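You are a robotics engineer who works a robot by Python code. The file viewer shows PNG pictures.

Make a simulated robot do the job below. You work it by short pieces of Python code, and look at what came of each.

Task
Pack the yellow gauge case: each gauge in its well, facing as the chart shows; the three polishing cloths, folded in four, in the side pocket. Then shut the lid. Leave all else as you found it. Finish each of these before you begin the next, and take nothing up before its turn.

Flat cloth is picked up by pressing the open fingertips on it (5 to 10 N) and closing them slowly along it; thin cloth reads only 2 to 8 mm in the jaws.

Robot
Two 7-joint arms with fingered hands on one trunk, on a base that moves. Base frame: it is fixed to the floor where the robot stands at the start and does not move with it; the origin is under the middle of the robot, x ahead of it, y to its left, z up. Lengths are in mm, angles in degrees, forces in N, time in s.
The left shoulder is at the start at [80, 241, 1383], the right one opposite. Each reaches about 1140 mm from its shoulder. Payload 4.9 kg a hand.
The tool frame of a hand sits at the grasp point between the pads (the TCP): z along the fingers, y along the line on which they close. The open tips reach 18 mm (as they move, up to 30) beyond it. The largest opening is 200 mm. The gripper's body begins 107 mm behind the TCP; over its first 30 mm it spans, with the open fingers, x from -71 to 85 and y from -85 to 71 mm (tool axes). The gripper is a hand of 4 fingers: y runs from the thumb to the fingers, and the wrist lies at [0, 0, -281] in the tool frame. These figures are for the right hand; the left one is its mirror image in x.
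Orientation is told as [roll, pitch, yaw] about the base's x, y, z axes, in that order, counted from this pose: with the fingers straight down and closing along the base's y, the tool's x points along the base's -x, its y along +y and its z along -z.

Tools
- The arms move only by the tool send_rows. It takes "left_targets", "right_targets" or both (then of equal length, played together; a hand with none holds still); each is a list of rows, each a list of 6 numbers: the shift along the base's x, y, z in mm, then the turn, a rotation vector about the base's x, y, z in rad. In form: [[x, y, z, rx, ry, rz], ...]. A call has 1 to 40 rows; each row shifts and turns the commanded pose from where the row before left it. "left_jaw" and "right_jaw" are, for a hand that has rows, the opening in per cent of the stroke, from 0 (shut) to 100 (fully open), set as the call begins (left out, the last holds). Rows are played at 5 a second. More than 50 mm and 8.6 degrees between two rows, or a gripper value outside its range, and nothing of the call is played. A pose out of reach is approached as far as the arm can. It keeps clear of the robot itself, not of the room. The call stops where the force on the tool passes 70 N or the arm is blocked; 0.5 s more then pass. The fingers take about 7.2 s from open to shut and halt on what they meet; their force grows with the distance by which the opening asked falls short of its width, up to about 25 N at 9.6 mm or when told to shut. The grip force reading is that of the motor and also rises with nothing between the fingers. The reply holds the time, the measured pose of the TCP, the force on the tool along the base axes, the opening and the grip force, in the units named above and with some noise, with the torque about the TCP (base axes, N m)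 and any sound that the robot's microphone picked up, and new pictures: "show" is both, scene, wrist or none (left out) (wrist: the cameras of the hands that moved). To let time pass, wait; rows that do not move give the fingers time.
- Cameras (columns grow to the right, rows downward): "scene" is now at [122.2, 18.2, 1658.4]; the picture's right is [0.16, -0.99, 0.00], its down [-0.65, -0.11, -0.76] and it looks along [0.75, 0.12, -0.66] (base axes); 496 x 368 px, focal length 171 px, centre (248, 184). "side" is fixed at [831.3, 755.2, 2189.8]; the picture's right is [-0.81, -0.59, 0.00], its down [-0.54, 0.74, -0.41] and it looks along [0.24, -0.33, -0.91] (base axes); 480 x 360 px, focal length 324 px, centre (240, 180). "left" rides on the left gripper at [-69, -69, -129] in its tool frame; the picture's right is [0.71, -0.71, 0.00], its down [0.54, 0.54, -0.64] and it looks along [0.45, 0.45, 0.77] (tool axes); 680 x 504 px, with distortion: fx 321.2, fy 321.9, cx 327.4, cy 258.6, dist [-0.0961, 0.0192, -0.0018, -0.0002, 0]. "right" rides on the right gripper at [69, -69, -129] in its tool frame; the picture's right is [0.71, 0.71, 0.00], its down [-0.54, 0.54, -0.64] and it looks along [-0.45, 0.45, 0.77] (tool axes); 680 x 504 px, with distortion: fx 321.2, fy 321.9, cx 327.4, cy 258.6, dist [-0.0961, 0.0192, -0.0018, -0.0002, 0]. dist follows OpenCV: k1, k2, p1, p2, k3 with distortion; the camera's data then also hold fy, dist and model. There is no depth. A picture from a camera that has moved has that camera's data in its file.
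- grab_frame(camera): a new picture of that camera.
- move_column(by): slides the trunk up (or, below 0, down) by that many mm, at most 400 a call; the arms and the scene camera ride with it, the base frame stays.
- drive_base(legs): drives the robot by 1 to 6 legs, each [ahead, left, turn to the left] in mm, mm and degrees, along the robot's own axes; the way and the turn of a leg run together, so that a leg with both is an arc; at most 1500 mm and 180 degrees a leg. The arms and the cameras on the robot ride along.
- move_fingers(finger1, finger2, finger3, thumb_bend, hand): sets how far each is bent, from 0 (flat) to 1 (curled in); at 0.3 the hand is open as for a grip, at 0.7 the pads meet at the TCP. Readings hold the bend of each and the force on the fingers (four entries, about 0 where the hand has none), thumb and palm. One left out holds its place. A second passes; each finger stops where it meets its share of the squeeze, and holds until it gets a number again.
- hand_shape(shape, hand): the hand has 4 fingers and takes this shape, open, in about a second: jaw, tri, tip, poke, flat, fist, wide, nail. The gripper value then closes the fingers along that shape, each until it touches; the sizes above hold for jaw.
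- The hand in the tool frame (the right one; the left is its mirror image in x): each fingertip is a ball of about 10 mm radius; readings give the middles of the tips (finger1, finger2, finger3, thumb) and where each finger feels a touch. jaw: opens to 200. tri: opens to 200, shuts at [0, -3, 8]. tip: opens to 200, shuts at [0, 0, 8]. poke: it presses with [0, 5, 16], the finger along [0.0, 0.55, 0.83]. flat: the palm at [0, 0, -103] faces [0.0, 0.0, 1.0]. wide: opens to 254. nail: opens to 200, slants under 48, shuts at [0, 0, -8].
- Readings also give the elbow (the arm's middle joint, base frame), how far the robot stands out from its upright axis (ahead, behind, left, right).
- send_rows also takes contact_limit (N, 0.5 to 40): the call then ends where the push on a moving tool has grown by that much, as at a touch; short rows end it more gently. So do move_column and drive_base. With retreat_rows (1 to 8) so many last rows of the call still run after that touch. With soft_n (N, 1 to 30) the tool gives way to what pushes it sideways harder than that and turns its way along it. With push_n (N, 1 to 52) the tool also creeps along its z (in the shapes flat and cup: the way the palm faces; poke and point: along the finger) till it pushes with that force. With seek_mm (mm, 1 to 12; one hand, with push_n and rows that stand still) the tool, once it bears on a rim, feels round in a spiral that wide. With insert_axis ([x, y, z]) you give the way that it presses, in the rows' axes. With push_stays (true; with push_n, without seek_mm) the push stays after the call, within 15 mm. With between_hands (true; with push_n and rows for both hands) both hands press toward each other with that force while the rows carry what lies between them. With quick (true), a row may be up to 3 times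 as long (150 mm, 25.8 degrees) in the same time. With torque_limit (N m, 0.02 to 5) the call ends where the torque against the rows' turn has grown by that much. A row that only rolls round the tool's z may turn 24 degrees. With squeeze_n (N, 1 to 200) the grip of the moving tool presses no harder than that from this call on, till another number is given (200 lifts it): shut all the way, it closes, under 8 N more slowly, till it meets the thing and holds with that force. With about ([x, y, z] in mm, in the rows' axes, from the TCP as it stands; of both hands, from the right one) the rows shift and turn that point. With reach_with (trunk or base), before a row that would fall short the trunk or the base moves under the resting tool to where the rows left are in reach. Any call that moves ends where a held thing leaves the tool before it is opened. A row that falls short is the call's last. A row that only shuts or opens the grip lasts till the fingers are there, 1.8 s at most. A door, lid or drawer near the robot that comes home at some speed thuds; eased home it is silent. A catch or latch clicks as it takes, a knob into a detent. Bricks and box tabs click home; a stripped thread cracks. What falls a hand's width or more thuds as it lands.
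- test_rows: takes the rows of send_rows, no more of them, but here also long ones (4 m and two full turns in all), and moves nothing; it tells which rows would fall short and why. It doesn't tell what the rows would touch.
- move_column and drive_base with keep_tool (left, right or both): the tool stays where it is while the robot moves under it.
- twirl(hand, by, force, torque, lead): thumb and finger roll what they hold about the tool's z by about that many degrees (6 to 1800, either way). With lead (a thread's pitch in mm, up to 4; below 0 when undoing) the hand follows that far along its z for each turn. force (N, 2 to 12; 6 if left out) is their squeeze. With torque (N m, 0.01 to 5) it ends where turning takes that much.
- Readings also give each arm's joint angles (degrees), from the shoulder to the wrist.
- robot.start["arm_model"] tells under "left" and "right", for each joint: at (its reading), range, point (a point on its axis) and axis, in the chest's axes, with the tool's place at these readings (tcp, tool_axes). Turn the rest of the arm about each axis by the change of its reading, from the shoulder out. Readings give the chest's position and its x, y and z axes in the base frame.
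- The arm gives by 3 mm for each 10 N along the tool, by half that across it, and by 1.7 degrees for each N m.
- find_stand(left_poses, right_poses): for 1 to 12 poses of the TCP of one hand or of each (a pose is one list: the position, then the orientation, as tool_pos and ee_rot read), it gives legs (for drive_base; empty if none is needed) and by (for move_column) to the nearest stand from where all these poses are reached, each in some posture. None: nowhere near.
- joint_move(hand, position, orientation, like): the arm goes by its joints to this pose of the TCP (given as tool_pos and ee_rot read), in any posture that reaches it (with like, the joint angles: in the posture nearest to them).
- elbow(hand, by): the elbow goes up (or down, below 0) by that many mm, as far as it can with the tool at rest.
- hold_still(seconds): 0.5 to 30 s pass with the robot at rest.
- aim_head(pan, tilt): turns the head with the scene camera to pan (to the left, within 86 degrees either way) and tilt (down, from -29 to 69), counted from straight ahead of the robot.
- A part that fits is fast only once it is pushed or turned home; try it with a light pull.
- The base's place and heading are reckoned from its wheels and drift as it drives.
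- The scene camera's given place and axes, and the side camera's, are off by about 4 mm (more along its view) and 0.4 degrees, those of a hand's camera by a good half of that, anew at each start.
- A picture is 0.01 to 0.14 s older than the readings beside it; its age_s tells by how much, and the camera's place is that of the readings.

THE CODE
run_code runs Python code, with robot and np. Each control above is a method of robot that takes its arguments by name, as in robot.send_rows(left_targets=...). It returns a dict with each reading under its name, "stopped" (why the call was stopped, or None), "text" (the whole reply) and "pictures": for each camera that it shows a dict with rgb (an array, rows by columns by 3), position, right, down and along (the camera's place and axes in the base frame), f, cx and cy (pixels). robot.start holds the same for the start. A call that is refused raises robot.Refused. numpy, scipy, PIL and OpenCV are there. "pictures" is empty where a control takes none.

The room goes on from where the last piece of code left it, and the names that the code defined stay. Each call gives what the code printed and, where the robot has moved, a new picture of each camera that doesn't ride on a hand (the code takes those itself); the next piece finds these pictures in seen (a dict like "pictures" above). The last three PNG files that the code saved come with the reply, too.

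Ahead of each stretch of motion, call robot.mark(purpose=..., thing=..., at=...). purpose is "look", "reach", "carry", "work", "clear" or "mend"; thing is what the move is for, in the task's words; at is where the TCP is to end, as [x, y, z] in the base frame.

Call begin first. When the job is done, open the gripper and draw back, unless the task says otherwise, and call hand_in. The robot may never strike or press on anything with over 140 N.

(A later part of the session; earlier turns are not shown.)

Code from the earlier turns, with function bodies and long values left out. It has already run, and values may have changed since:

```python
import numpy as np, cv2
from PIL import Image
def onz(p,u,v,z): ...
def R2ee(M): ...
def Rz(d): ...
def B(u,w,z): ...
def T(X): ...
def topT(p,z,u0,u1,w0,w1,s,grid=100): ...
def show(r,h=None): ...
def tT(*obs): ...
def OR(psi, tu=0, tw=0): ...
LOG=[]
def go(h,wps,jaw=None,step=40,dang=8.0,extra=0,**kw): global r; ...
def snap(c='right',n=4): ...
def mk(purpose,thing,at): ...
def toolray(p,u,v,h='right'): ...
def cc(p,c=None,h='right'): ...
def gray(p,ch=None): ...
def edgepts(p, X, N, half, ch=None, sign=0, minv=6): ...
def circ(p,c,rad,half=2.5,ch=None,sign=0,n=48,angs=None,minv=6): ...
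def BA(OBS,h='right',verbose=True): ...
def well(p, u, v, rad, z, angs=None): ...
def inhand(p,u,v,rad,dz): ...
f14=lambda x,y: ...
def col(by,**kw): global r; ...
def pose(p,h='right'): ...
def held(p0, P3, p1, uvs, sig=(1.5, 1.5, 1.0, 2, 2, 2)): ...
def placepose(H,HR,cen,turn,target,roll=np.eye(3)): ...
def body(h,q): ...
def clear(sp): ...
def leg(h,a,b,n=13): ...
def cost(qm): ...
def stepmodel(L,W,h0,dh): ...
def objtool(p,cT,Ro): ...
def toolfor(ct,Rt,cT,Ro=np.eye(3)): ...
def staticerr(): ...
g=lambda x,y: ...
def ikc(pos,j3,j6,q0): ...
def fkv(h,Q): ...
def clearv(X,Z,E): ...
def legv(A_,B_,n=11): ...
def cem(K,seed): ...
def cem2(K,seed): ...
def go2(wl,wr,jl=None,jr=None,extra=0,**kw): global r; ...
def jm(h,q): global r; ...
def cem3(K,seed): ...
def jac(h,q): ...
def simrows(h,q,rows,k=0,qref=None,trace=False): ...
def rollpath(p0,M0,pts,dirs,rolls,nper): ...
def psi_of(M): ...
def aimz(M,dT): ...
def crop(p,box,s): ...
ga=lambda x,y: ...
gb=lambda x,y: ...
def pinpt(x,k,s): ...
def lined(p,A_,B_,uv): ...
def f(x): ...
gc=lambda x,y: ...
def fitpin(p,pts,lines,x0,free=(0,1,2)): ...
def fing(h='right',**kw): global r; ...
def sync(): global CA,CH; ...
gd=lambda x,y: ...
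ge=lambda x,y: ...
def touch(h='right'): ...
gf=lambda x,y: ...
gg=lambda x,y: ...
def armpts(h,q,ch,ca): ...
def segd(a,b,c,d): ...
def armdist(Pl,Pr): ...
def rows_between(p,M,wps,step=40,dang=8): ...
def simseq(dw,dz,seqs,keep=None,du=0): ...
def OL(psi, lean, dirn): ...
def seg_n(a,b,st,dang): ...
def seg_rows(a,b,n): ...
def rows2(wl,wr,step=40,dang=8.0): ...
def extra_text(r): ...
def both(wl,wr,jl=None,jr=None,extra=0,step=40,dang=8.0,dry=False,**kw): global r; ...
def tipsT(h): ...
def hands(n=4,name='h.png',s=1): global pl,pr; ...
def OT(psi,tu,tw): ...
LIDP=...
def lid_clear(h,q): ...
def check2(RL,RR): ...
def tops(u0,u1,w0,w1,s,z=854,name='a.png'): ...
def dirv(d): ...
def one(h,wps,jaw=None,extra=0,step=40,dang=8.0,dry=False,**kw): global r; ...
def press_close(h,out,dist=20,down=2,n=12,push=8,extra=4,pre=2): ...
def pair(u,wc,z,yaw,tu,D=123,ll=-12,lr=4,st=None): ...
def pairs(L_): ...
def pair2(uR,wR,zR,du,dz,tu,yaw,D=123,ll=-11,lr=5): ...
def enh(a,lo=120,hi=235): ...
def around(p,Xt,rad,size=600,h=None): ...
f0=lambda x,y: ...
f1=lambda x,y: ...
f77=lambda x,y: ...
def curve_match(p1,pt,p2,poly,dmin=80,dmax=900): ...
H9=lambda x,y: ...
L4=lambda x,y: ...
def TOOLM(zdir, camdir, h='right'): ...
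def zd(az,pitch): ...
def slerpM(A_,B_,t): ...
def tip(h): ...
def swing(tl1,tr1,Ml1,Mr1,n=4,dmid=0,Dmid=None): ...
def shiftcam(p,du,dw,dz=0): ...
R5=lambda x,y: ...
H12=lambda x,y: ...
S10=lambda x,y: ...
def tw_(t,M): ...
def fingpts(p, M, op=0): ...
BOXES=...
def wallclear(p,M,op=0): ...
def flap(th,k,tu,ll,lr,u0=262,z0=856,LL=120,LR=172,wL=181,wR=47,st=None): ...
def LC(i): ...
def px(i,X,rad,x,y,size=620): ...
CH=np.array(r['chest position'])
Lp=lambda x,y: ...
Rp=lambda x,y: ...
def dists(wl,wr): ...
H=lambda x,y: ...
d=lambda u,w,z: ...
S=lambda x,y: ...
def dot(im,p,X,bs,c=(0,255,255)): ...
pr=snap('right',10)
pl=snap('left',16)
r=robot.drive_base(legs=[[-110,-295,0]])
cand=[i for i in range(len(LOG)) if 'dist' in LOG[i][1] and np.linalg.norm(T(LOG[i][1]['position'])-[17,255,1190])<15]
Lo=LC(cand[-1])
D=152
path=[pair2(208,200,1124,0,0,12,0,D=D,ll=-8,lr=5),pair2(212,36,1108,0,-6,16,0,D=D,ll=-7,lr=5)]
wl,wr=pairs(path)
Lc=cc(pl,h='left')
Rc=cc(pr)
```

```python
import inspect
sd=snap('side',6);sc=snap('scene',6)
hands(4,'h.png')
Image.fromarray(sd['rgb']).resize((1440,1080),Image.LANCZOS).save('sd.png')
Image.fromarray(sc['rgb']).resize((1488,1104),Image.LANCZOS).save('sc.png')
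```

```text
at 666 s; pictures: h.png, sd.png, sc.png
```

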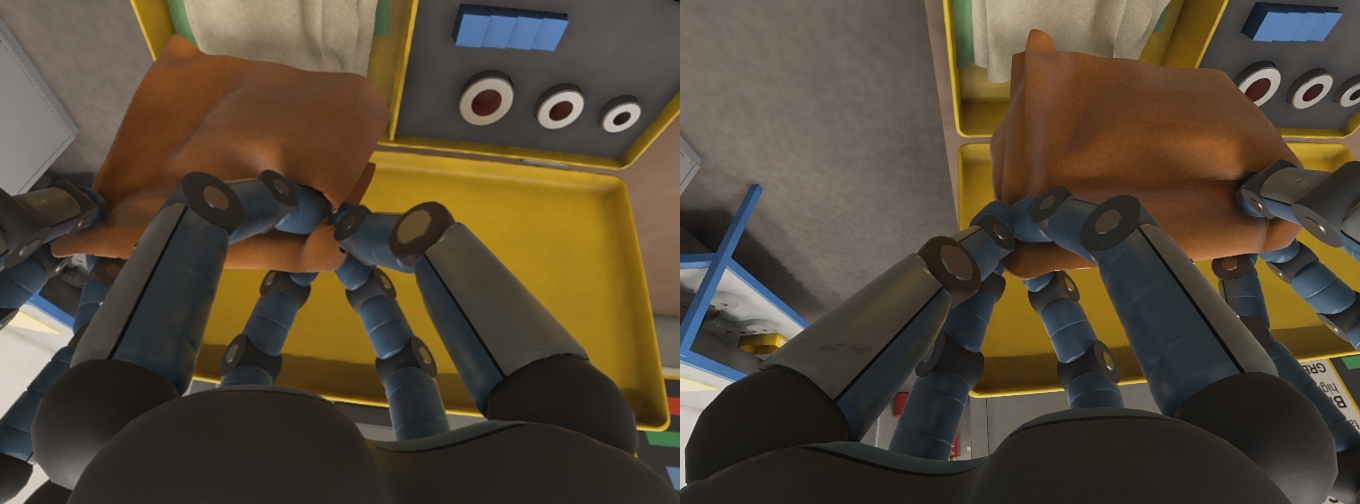

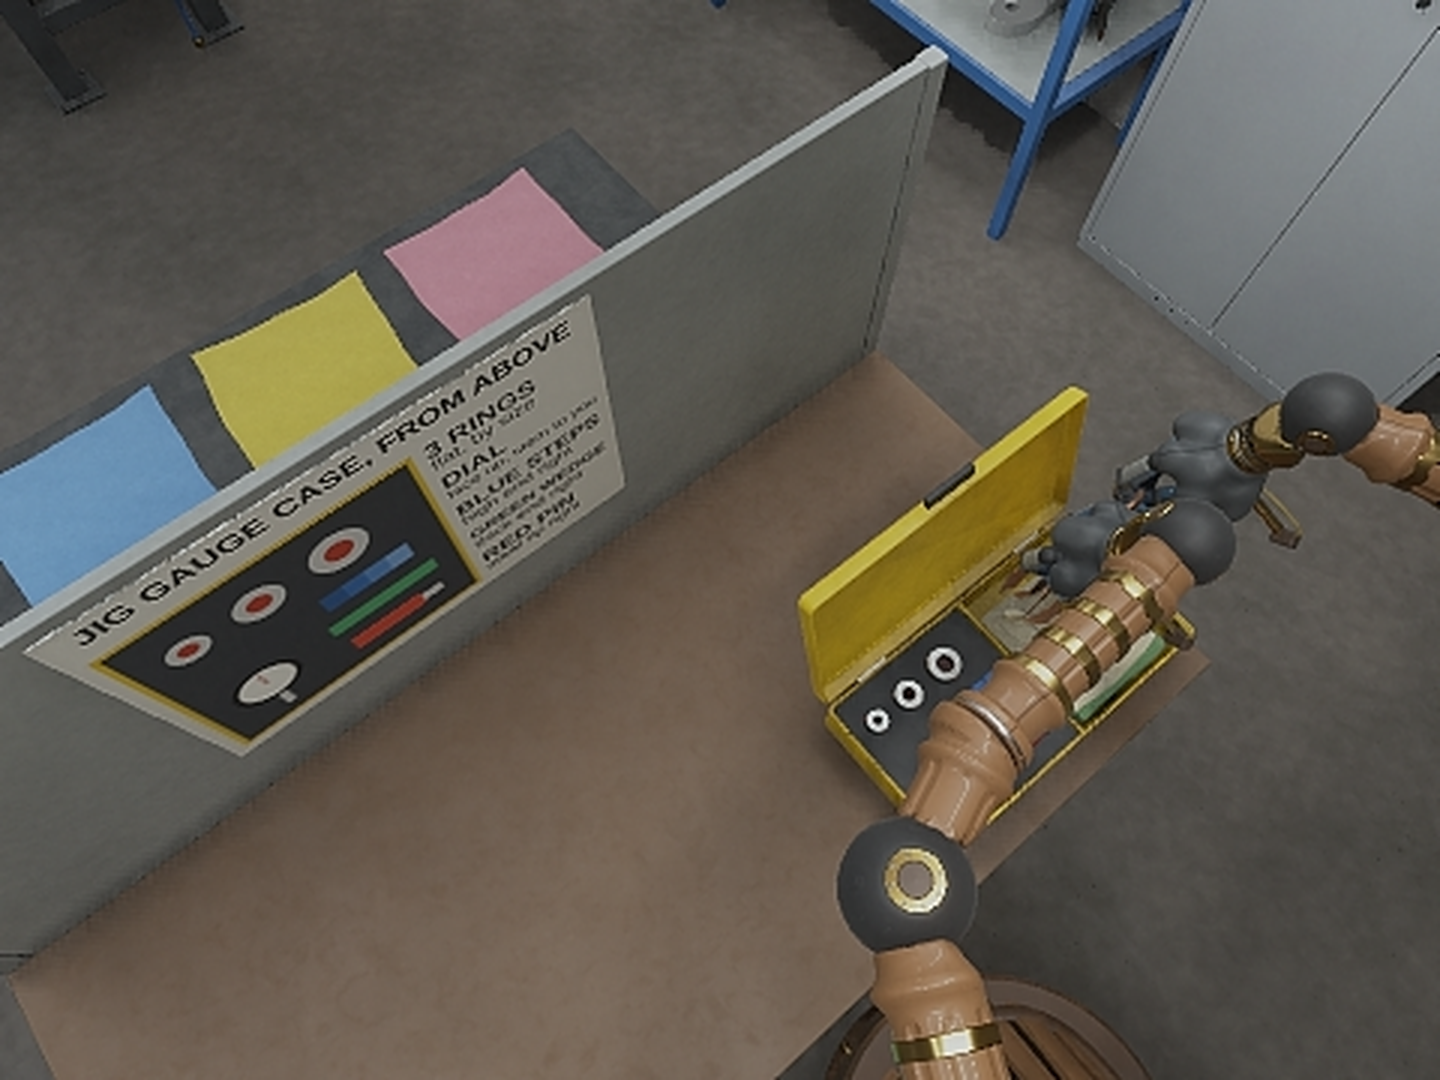

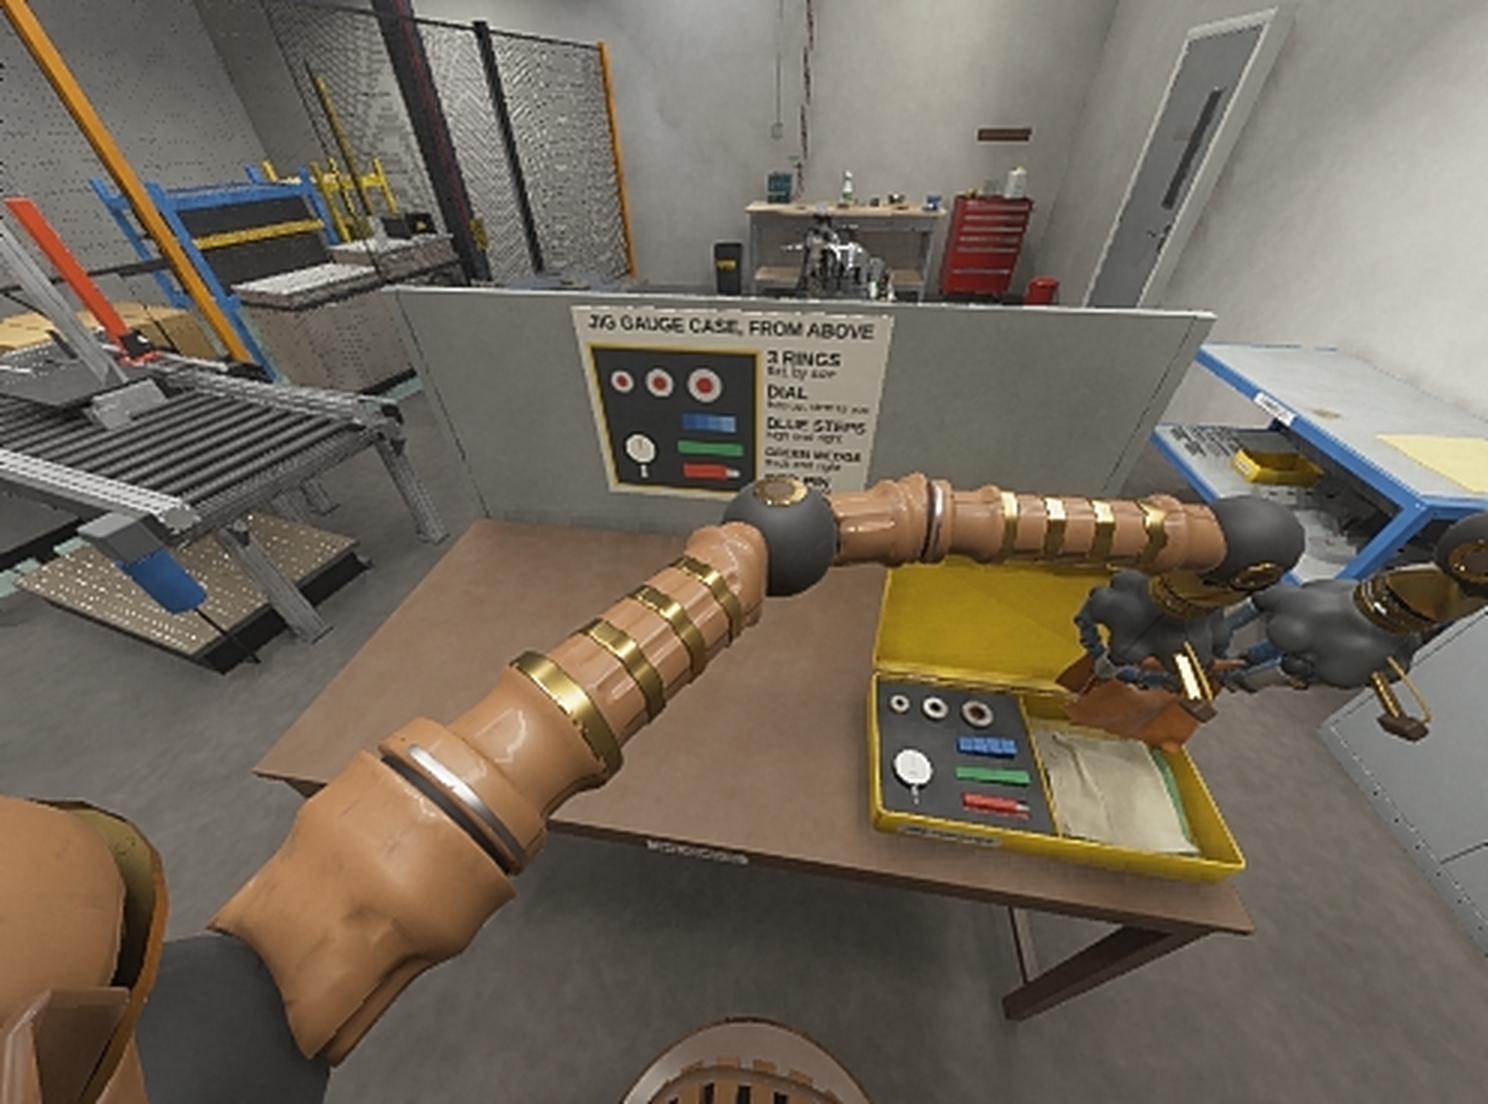

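```python
print(BOXES)
P1=pair2(245,37,1075,-4,-8,27,0,D=151,ll=-8,lr=5)
P2=pair2(272,38,1025,-8,-12,35,0,D=151,ll=-9,lr=5)
wl,wr=pairs([P1,P2])
both(wl,wr,dry=True,step=20)
for p,M in [P2[0],P2[1]]: print(T(p+9*M[:,2]).round(),wallclear(p,M))
```

```text
{'front': ([40, 5, 850], [47, 476, 920]), 'right': ([40, 5, 850], [285, 11, 920]), 'part': ([40, 230, 850], [285, 476, 920]), 'gauges': ([60, 255, 850], [270, 470, 928]), 'back': ([275, 5, 850], [290, 476, 925])}
rows 6 min d 173 end L [ -21.   83. -100.   70.   50.  -73.   57.] R [ 91.  72. -93. 109.  65. -58. -26.] J4 range 69.0 71.0 109.0 110.0
lid L [85, 75, 64, 54, 46, 32]
lid R [84, 75, 63, 50, 40, 30]
['every row is in reach']
[ 269.  187. 1006.] {'front': 178, 'right': 172, 'part': 79, 'gauges': 83, 'back': 67, 'zmin': 991}
[ 277.   39. 1018.] {'front': 193, 'right': 86, 'part': 187, 'gauges': 203, 'back': 79, 'zmin': 1004}
at 666 s; pictures: scene, side
```

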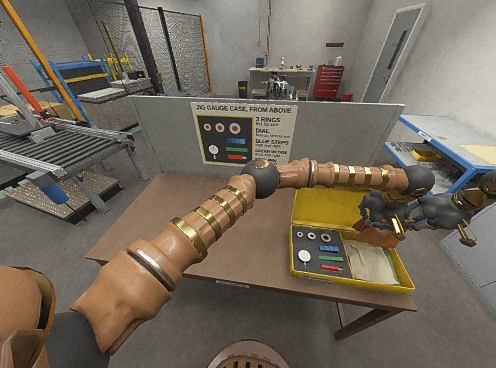

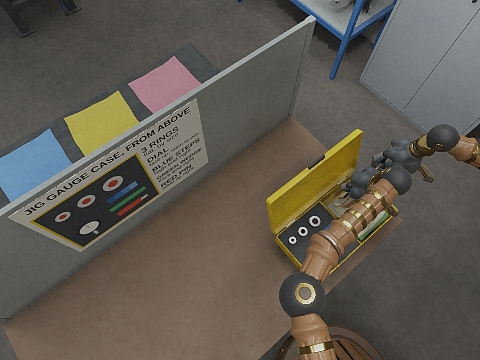

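```python
mk('carry','orange polishing cloth',P2[1][0])
both(wl,wr,step=16,extra=2)
hands(4,'h.png')
sd=snap('side',6);sc=snap('scene',6)
a,_=around(shiftcam(sd,-7,-14),(200,120,920),170,700);b,_=around(shiftcam(sc,7,0),(200,120,920),170,700)
Image.fromarray(np.hstack([a,b])).save('a.png')
```

```text
t 668.4 stopped None
left T [ 263.   189.1 1013.4] rot [32.2, 17.6, -144.6] F [-0.1, 0.5, -2.8] open 5.9 grip 25.1 q [-20.9, 83.8, -100.1, 70.0, 50.3, -73.4, 56.6]
right T [ 270.3   39.3 1025.4] rot [29.8, -20.4, -65.0] F [1.3, 0.7, -2.5] open 0.0 grip 24.7 q [91.1, 72.3, -92.6, 109.5, 65.7, -58.3, -25.7]
   left ff [0.0, 0.0, 0.0, 0.0, 0.0, 0.0] tips [[-17.8, -0.9, 5.0], [-0.3, 13.2, 6.7], [14.1, 2.4, 8.3], [0.2, -6.2, 8.0]]
   right ff [0.1, 0.0, 0.0, 0.0, 0.1, 0.1] tips [[12.7, 1.4, 7.6], [-0.4, 14.7, 8.8], [-10.1, 0.1, 12.6], [0.2, -5.8, 11.6]]
at 669 s; pictures: scene, side, h.png, a.png
```

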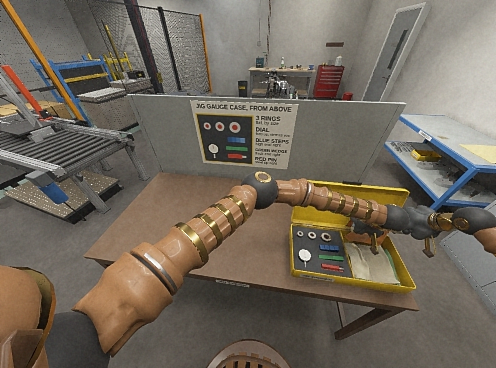

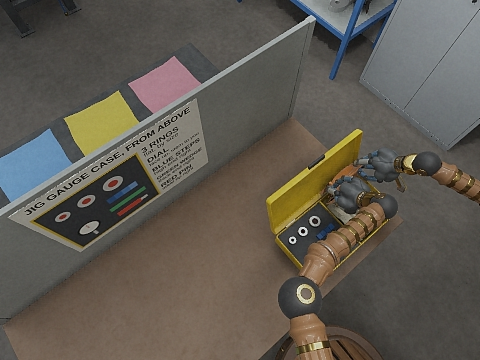

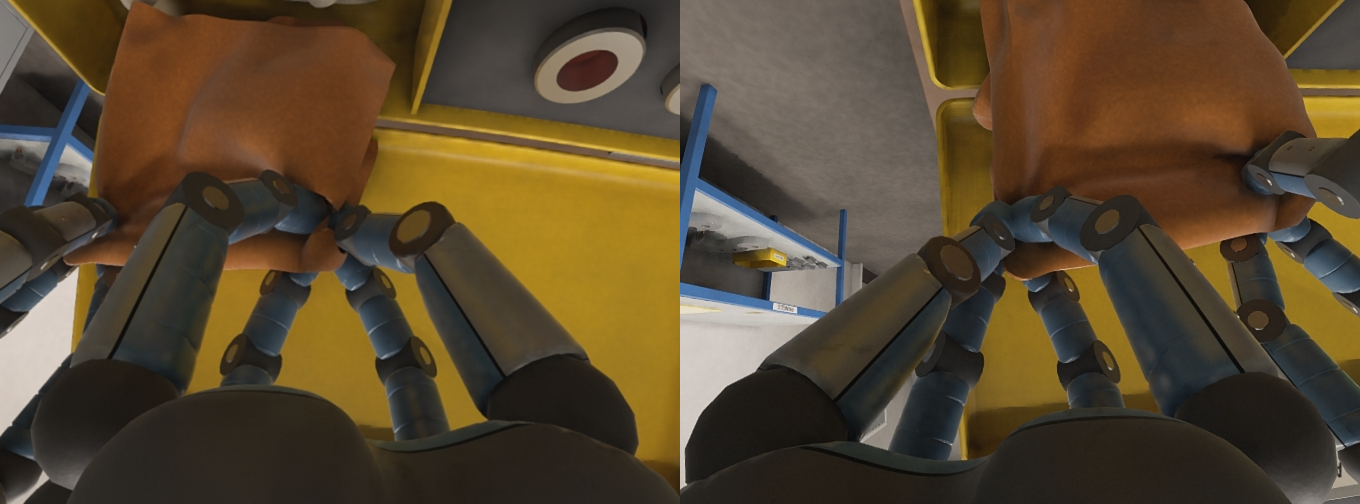

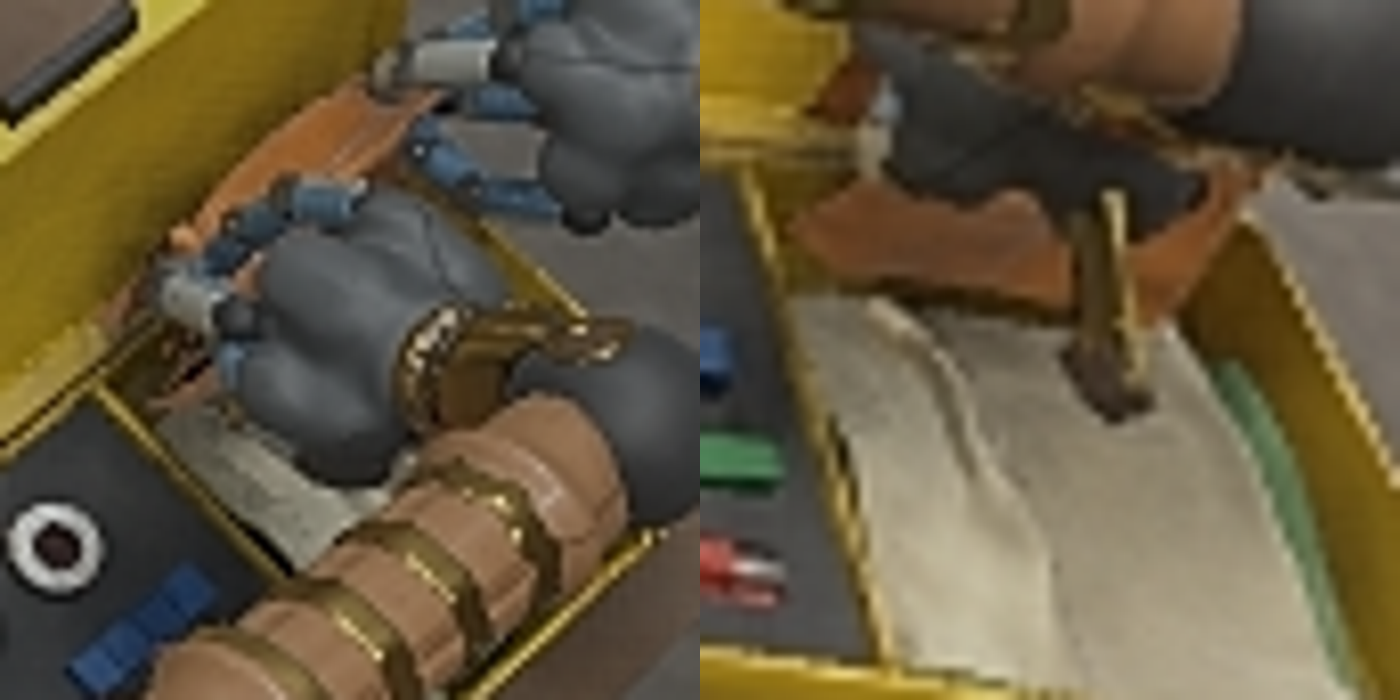

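```python
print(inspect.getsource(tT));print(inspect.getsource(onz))
Lc=cc(pl,h='left');Rc=cc(pr)
S=shiftcam(sd,-7,-14);H=shiftcam(sc,7,0)
a,(x0,y0,s)=around(S,(200,120,920),170,700);b,(x1,y1,s1)=around(H,(200,120,920),170,700)
ps=lambda x,y:(x0+x/s-0.5,y0+y/s-0.5);ph=lambda x,y:(x1+x/s1-0.5,y1+y/s1-0.5)
Image.fromarray(np.hstack([crop(pl,(80,0,420,250),2),crop(pr,(280,0,640,250),2)])).save('a.png')
for z in [870,885,900,915,930]:
    print(z,'L near-right',T(onz(Lc,(128,8),z)).round() ,'H',T(onz(H,ph(465,335),z)).round(),'| near-left L',T(onz(Lc,(393,63),z)).round(),'H',T(onz(H,ph(92,235),z)).round(),'S',T(onz(S,ps(150,408),z)).round())
```

```text
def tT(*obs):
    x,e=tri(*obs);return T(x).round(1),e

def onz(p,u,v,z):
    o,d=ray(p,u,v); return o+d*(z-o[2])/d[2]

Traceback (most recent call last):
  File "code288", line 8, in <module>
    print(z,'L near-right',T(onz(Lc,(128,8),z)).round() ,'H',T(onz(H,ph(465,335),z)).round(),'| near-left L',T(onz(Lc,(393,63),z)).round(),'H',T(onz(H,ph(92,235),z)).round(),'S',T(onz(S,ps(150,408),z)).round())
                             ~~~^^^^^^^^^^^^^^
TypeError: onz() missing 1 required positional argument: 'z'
at 669 s; pictures: a.png
```

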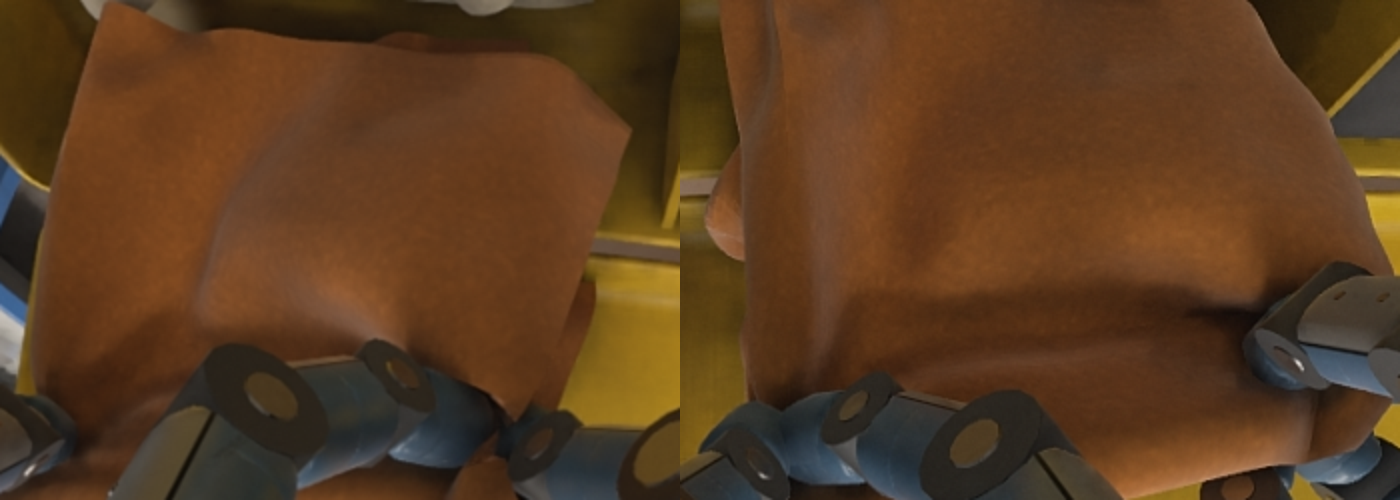

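```python
for z in [870,885,900,915,930]:
    print(z,'L near-right',T(onz(Lc,131,3,z)).round() ,'H',T(onz(H,*ph(465,335),z)).round(),'| near-left L',T(onz(Lc,395,64,z)).round(),'H',T(onz(H,*ph(92,235),z)).round(),'S',T(onz(S,*ps(150,408),z)).round())
print(T(onz(Lc,374,142,935)).round(),T(onz(Rc,295,105,925)).round())
```

```text
870 L near-right [247.  37. 870.] H [253.  35. 870.] | near-left L [286. 214. 870.] H [282. 193. 870.] S [256. 200. 870.]
885 L near-right [237.  50. 885.] H [243.  46. 885.] | near-left L [272. 214. 885.] H [272. 201. 885.] S [255. 207. 885.]
900 L near-right [226.  63. 900.] H [233.  57. 900.] | near-left L [258. 213. 900.] H [261. 209. 900.] S [253. 213. 900.]
915 L near-right [215.  76. 915.] H [222.  68. 915.] | near-left L [244. 212. 915.] H [250. 217. 915.] S [252. 220. 915.]
930 L near-right [204.  89. 930.] H [212.  79. 930.] | near-left L [230. 211. 930.] H [240. 225. 930.] S [250. 227. 930.]
[287. 206. 935.] [288.  27. 925.]
at 669 s; pictures: none, as the robot has not moved
```

```python
def tp(uL,wL,zL,uR,wR,zR,tu,ll=-9,lr=5): return (tw_((uL,wL,zL),OR(-135,tu,ll)),tw_((uR,wR,zR),OR(-45,tu,lr)))
A=tp(274,186,972, 288,39,994,40)
wl,wr=pairs([A])
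both(wl,wr,dry=True,step=10)
print(wallclear(*A[0]),wallclear(*A[1]))
def lidf(p,M,op=0):
    P=fingpts(p,M,op);return round((np.linalg.norm(P[:,None,:3]-LIDP[None],axis=2).min(1)-P[:,3]).min())
print(lidf(*A[0]),lidf(*A[1]), LIDP.min(0),LIDP.max(0),LIDP.shape)
```

```text
rows 4 min d 174 end L [ -22.   82. -104.   69.   44.  -72.   61.] R [ 93.  68. -95. 109.  60. -53. -27.] J4 range 69.0 70.0 109.0 109.0
lid L [30, 26, 24, 22]
lid R [30, 25, 20, 16]
['every row is in reach']
{'front': 151, 'right': 149, 'part': 47, 'gauges': 49, 'back': 33, 'zmin': 957} {'front': 179, 'right': 63, 'part': 171, 'gauges': 189, 'back': 55, 'zmin': 980}
14 15 [290.  12. 925.] [ 385.  478. 1155.] (168, 3)
at 669 s; pictures: scene, side
```

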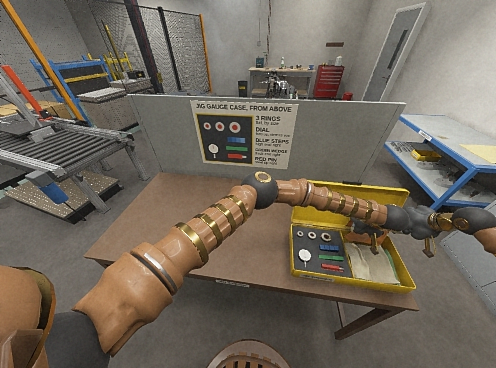

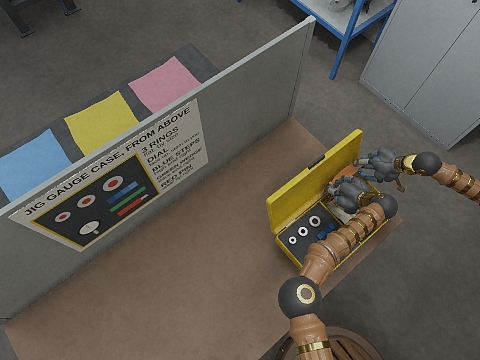

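```python
mk('carry','orange polishing cloth',A[1][0])
both(wl,wr,step=10,extra=1)
def look3(c=(180,120,900),rad=170):
    global sd,sc,S,H,Lc,Rc,ps,ph
    hands(4,'h.png');sd=snap('side',6);sc=snap('scene',6)
    Lc=cc(pl,h='left');Rc=cc(pr);S=shiftcam(sd,-7,-14);H=shiftcam(sc,7,0)
    a,(x0,y0,s)=around(S,c,rad,700);b,(x1,y1,s1)=around(H,c,rad,700)
    ps=lambda x,y:(x0+x/s-0.5,y0+y/s-0.5);ph=lambda x,y:(x1+(x-700)/s1-0.5,y1+y/s1-0.5)
    Image.fromarray(np.hstack([a,b])).save('a.png')
look3()
```

```text
t 670.3 stopped None
left T [267.3 188.1 979. ] rot [36.2, 20.4, -142.9] F [-0.9, -1.1, -0.5] open 5.9 grip 24.5 q [-22.3, 81.1, -102.8, 68.9, 43.3, -72.3, 60.8]
right T [ 281.    39.4 1000.9] rot [33.5, -23.6, -66.3] F [0.3, 1.0, -1.8] open 0.0 grip 25.4 q [92.4, 68.1, -94.4, 108.8, 60.5, -53.2, -27.2]
   left ff [0.0, 0.0, 0.0, 0.0, 0.1, 0.0] tips [[-17.8, -0.9, 5.0], [-0.3, 13.2, 6.7], [14.1, 2.4, 8.3], [0.2, -6.2, 8.0]]
   right ff [0.1, 0.0, 0.1, 0.0, 0.1, 0.0] tips [[12.7, 1.4, 7.6], [-0.4, 14.7, 8.8], [-10.1, 0.1, 12.6], [0.2, -5.8, 11.6]]
at 671 s; pictures: scene, side, h.png, a.png
```

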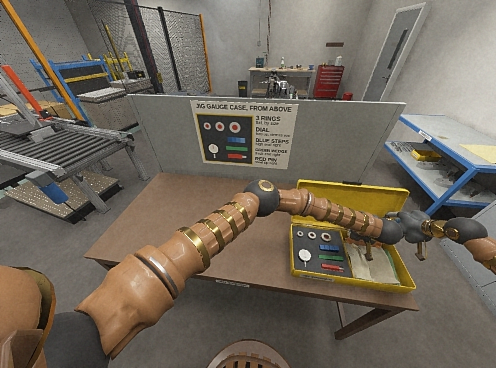

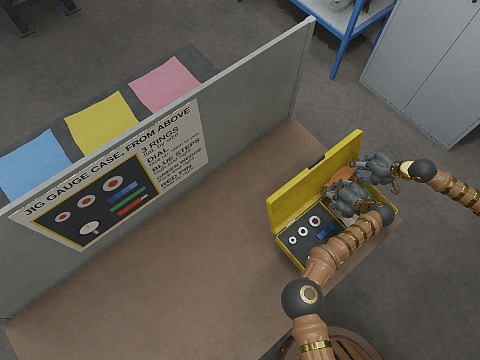

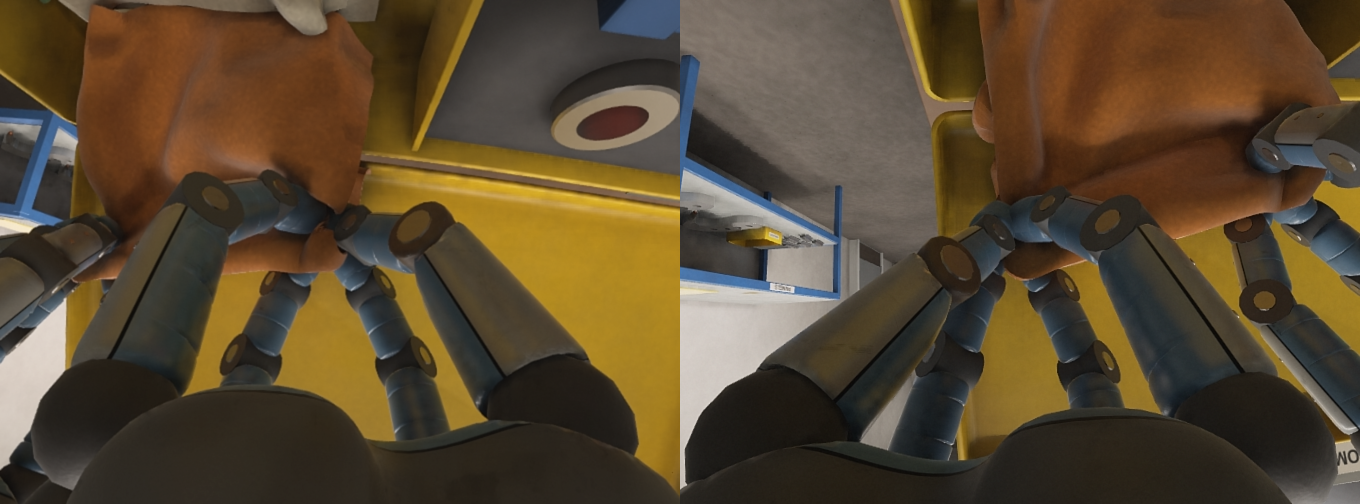

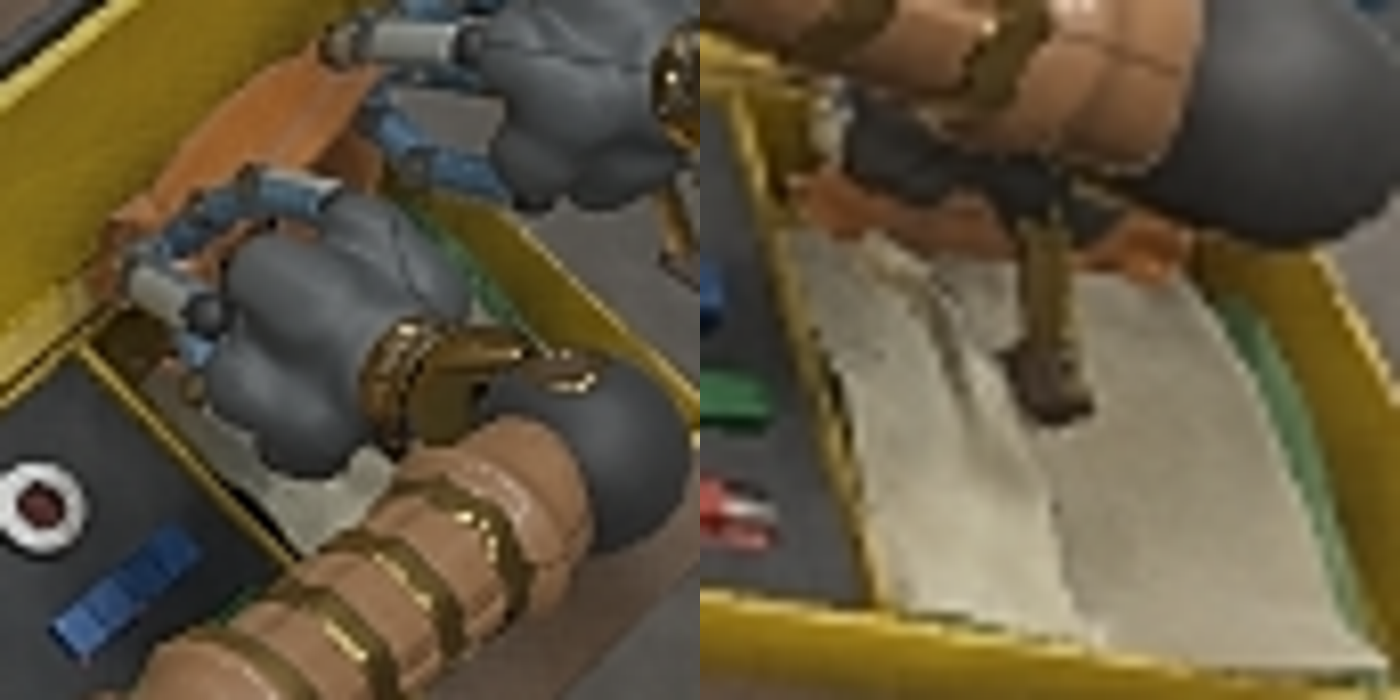

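```python
BOXES={'front': ([42, 2, 850], [50, 476, 920]), 'right': ([42, 2, 850], [287, 9, 920]), 'part': ([42, 225, 850], [287, 476, 918]), 'gauges': ([60, 250, 850], [270, 470, 928]), 'back': ([277, 2, 850], [292, 476, 925])}
W=[tp(240,186,972,245,39,994,38),tp(205,186,962,200,39,986,35),tp(172,186,946,162,39,964,32),tp(145,186,925,135,39,938,29),tp(125,186,908,116,39,912,26)]
for w_ in W: print(wallclear(*w_[0]),wallclear(*w_[1]))
print(wallclear(*W[-1][0],28),wallclear(*W[-1][1],28))
wl,wr=pairs(W);both(wl,wr,dry=True,step=14)
```

```text
{'front': 128, 'right': 152, 'part': 48, 'gauges': 49, 'back': 50, 'zmin': 957} {'front': 147, 'right': 64, 'part': 169, 'gauges': 185, 'back': 65, 'zmin': 980}
{'front': 99, 'right': 150, 'part': 40, 'gauges': 42, 'back': 68, 'zmin': 948} {'front': 111, 'right': 56, 'part': 166, 'gauges': 183, 'back': 87, 'zmin': 972}
{'front': 66, 'right': 145, 'part': 27, 'gauges': 31, 'back': 92, 'zmin': 932} {'front': 72, 'right': 37, 'part': 157, 'gauges': 176, 'back': 108, 'zmin': 951}
{'front': 34, 'right': 139, 'part': 10, 'gauges': 16, 'back': 116, 'zmin': 911} {'front': 39, 'right': 16, 'part': 149, 'gauges': 170, 'back': 127, 'zmin': 925}
{'front': 11, 'right': 136, 'part': -3, 'gauges': 8, 'back': 132, 'zmin': 895} {'front': 10, 'right': -4, 'part': 143, 'gauges': 166, 'back': 142, 'zmin': 899}
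{'front': 2, 'right': 126, 'part': -12, 'gauges': -3, 'back': 117, 'zmin': 883} {'front': 3, 'right': -12, 'part': 132, 'gauges': 155, 'back': 127, 'zmin': 889}
rows 18 min d 172 end L [ -23.   76. -100.   79.   50.  -76.   66.] R [ 108.   70. -106.  119.   63.  -60.  -30.] J4 range 70.0 79.0 110.0 120.0
lid L [31, 39, 46, 54, 60, 66, 73, 80, 86, 92, 99, 105, 112, 119, 124, 128, 132, 136]
lid R [24, 34, 44, 54, 64, 74, 84, 94, 100, 106, 112, 119, 125, 131, 137, 140, 142, 145]
['every row is in reach']
at 671 s; pictures: scene, side
```

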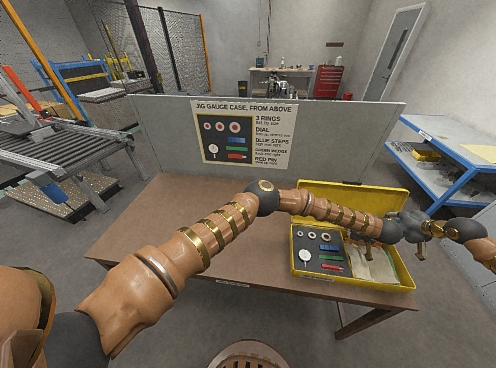

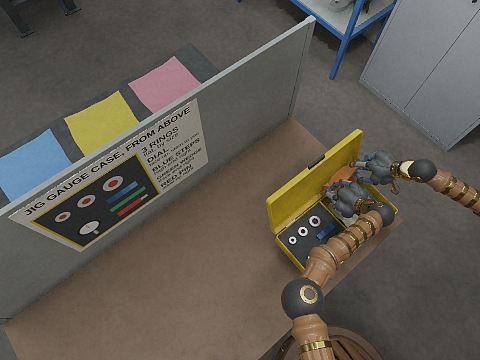

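```python
wl,wr=pairs(W[:3]+[tp(150,185,930,141,40,944,30)])
mk('carry','orange polishing cloth',wr[-1][0])
both(wl,wr,step=12,extra=1)
look3((180,120,890),170)
```

```text
t 674.1 stopped None
left T [144.6 187.3 937.5] rot [28.0, 14.2, -145.7] F [-0.7, 1.1, -0.8] open 5.9 grip 25.1 q [-22.9, 78.4, -101.9, 78.2, 48.5, -76.9, 67.1]
right T [135.   39.8 952.5] rot [25.3, -17.0, -63.2] F [1.7, -1.9, -0.5] open 0.0 grip 24.8 q [106.7, 70.2, -103.3, 120.0, 62.7, -58.8, -28.9]
   left ff [0.1, 0.1, 0.0, 0.1, 0.0, 0.1] tips [[-17.8, -0.9, 5.0], [-0.3, 13.2, 6.7], [14.1, 2.4, 8.3], [0.2, -6.2, 8.0]]
   right ff [0.0, 0.1, 0.0, 0.1, 0.0, 0.0] tips [[12.7, 1.4, 7.6], [-0.4, 14.7, 8.8], [-10.1, 0.1, 12.6], [0.2, -5.8, 11.6]]
at 674 s; pictures: scene, side, h.png, a.png
```

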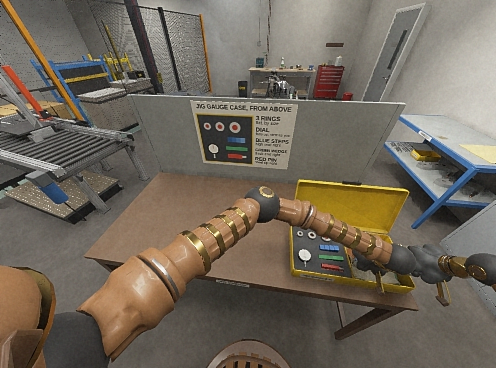

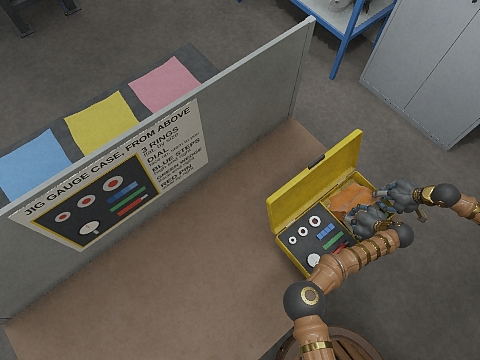

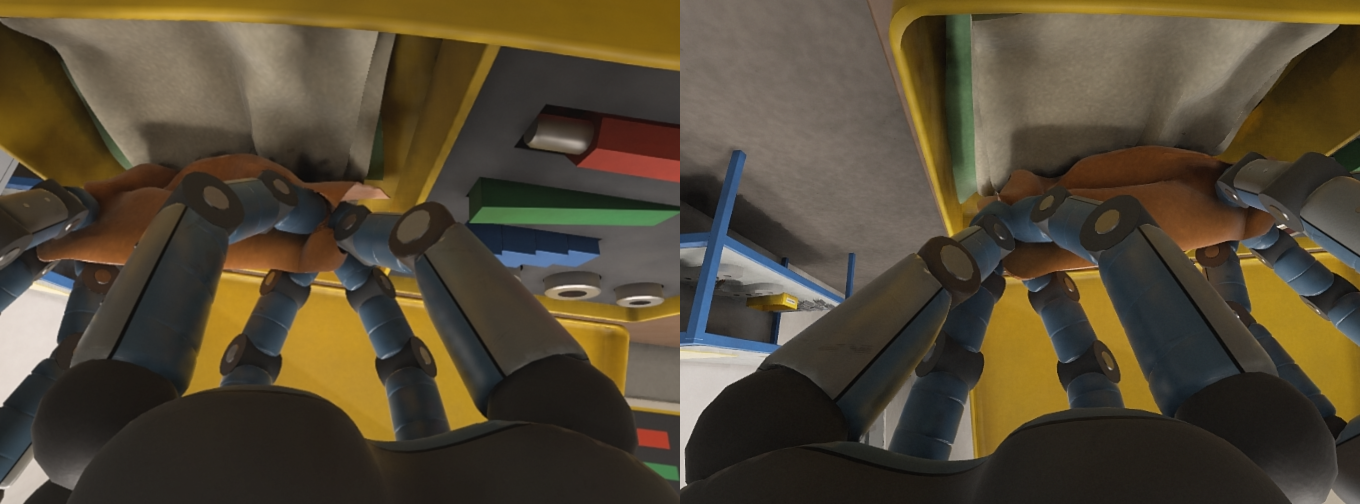

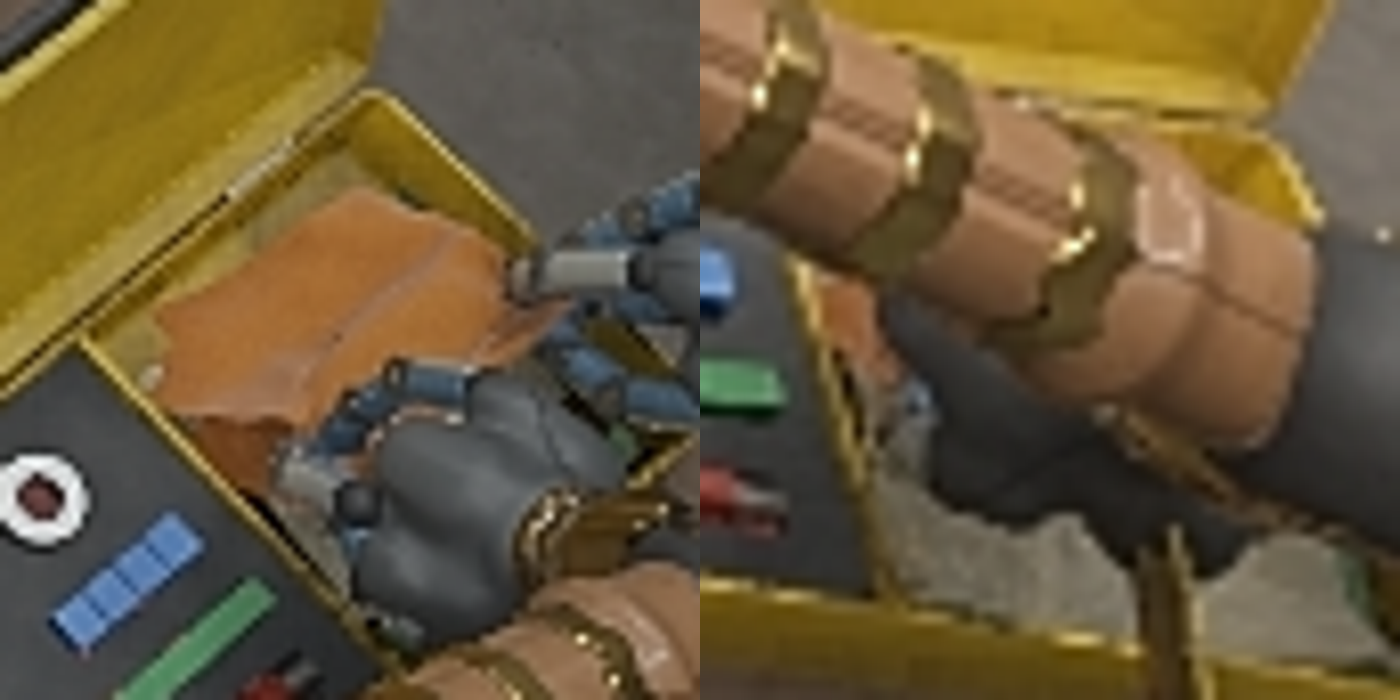

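```python
sd=snap('side',16);S=shiftcam(sd,-7,-14)
a=topT(S,875,40,320,-20,280,3.0,50);b=topT(S,920,40,320,-20,280,3.0,50)
Image.fromarray(np.hstack([enh(a) if False else a,b])).save('a.png')
Image.fromarray(np.hstack([crop(pl,(60,100,420,300),2),crop(pr,(270,100,630,300),2)])).save('b.png')
```

```text
at 674 s; pictures: a.png, b.png
```

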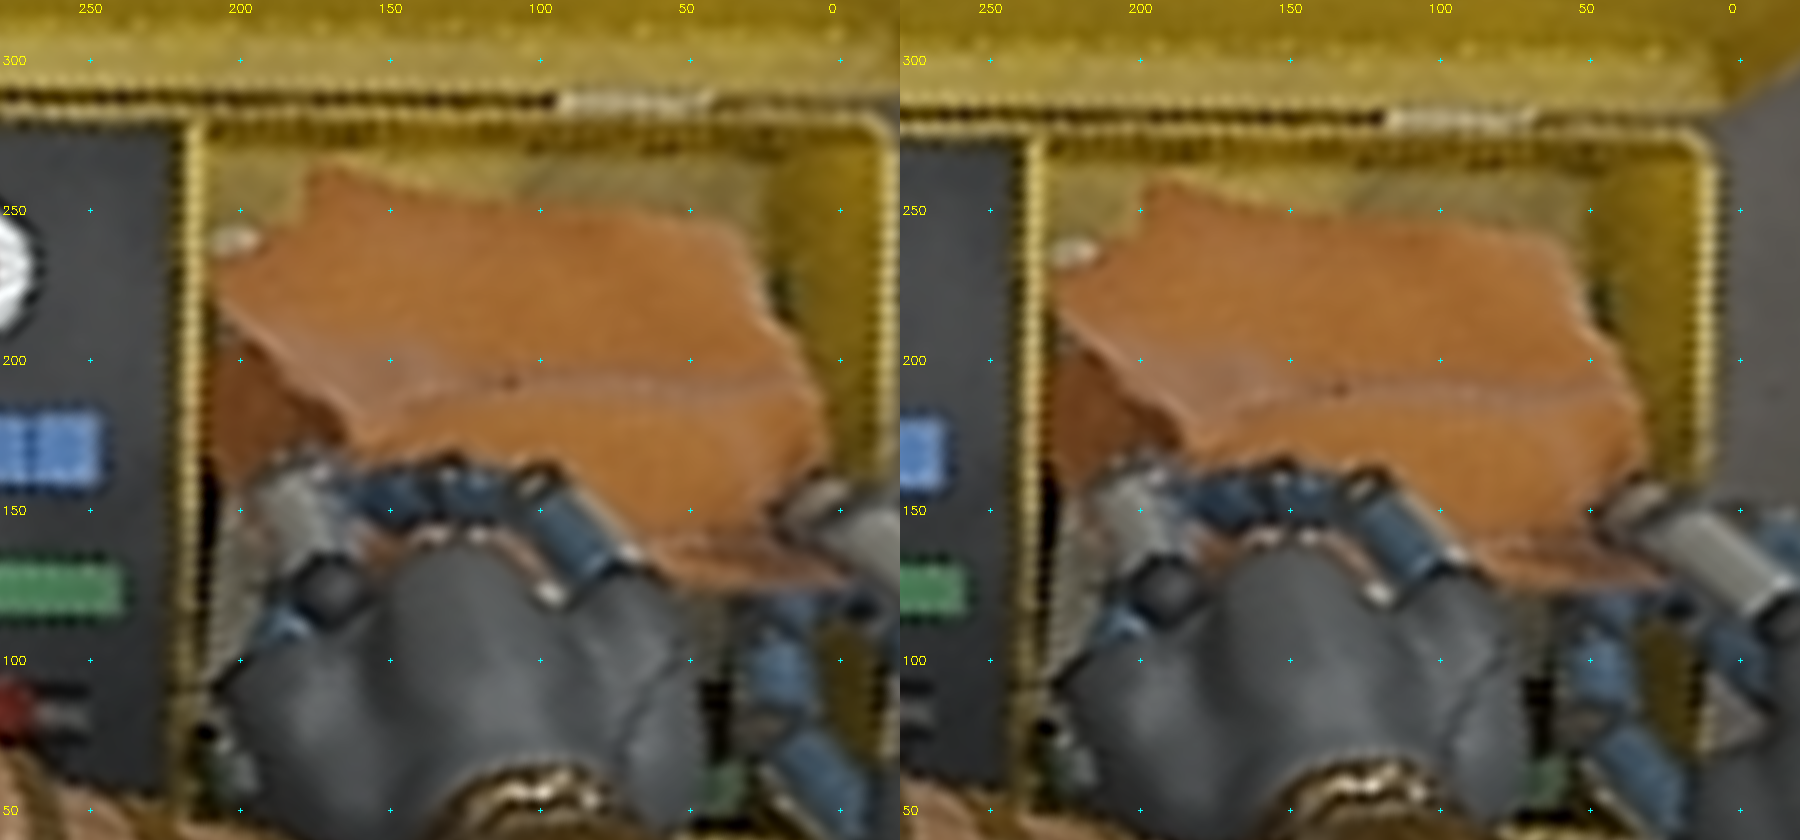

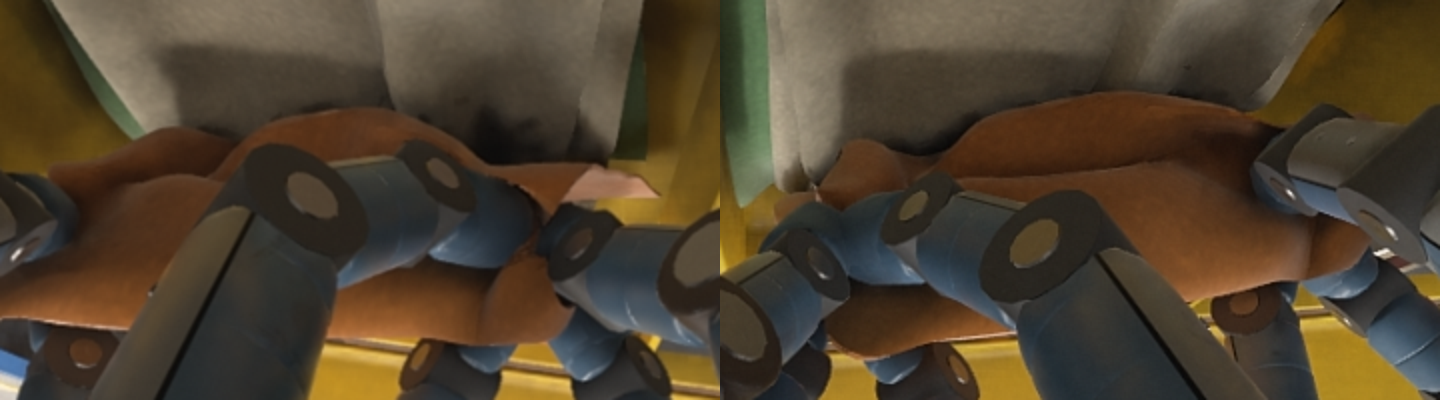

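```python
E1=tp(130,183,921,124,41,929,26,-8,4);E2=tp(114,182,917,110,42,921,21,-8,4)
E3=tp(104,183,926,100,41,930,19,-8,4);E4=tp(88,184,944,85,40,948,17,-8,4)
for e,op in [(E1,0),(E2,0),(E2,8),(E3,14),(E4,28)]: print(op,wallclear(*e[0],op),wallclear(*e[1],op))
wl,wr=pairs([E1,E2,E3,E4]);both(wl,wr,dry=True,step=10)
```

```text
0 {'front': 24, 'right': 135, 'part': 10, 'gauges': 18, 'back': 129, 'zmin': 908} {'front': 29, 'right': 11, 'part': 144, 'gauges': 166, 'back': 137, 'zmin': 916}
0 {'front': 17, 'right': 135, 'part': 10, 'gauges': 19, 'back': 141, 'zmin': 904} {'front': 20, 'right': 7, 'part': 142, 'gauges': 164, 'back': 147, 'zmin': 909}
8 {'front': 14, 'right': 132, 'part': 7, 'gauges': 17, 'back': 138, 'zmin': 902} {'front': 17, 'right': 3, 'part': 139, 'gauges': 161, 'back': 143, 'zmin': 907}
14 {'front': 14, 'right': 135, 'part': 9, 'gauges': 22, 'back': 145, 'zmin': 909} {'front': 16, 'right': 5, 'part': 142, 'gauges': 164, 'back': 151, 'zmin': 914}
28 {'front': 8, 'right': 137, 'part': 11, 'gauges': 27, 'back': 155, 'zmin': 923} {'front': 11, 'right': 10, 'part': 146, 'gauges': 168, 'back': 159, 'zmin': 929}
rows 10 min d 163 end L [-22.  78. -96.  80.  60. -79.  63.] R [ 105.   76. -103.  122.   70.  -69.  -26.] J4 range 77.0 80.0 119.0 122.0
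lid L [124, 128, 132, 137, 142, 147, 152, 159, 165, 171]
lid R [136, 140, 142, 145, 148, 154, 159, 165, 170, 176]
['every row is in reach']
at 674 s; pictures: scene, side
```

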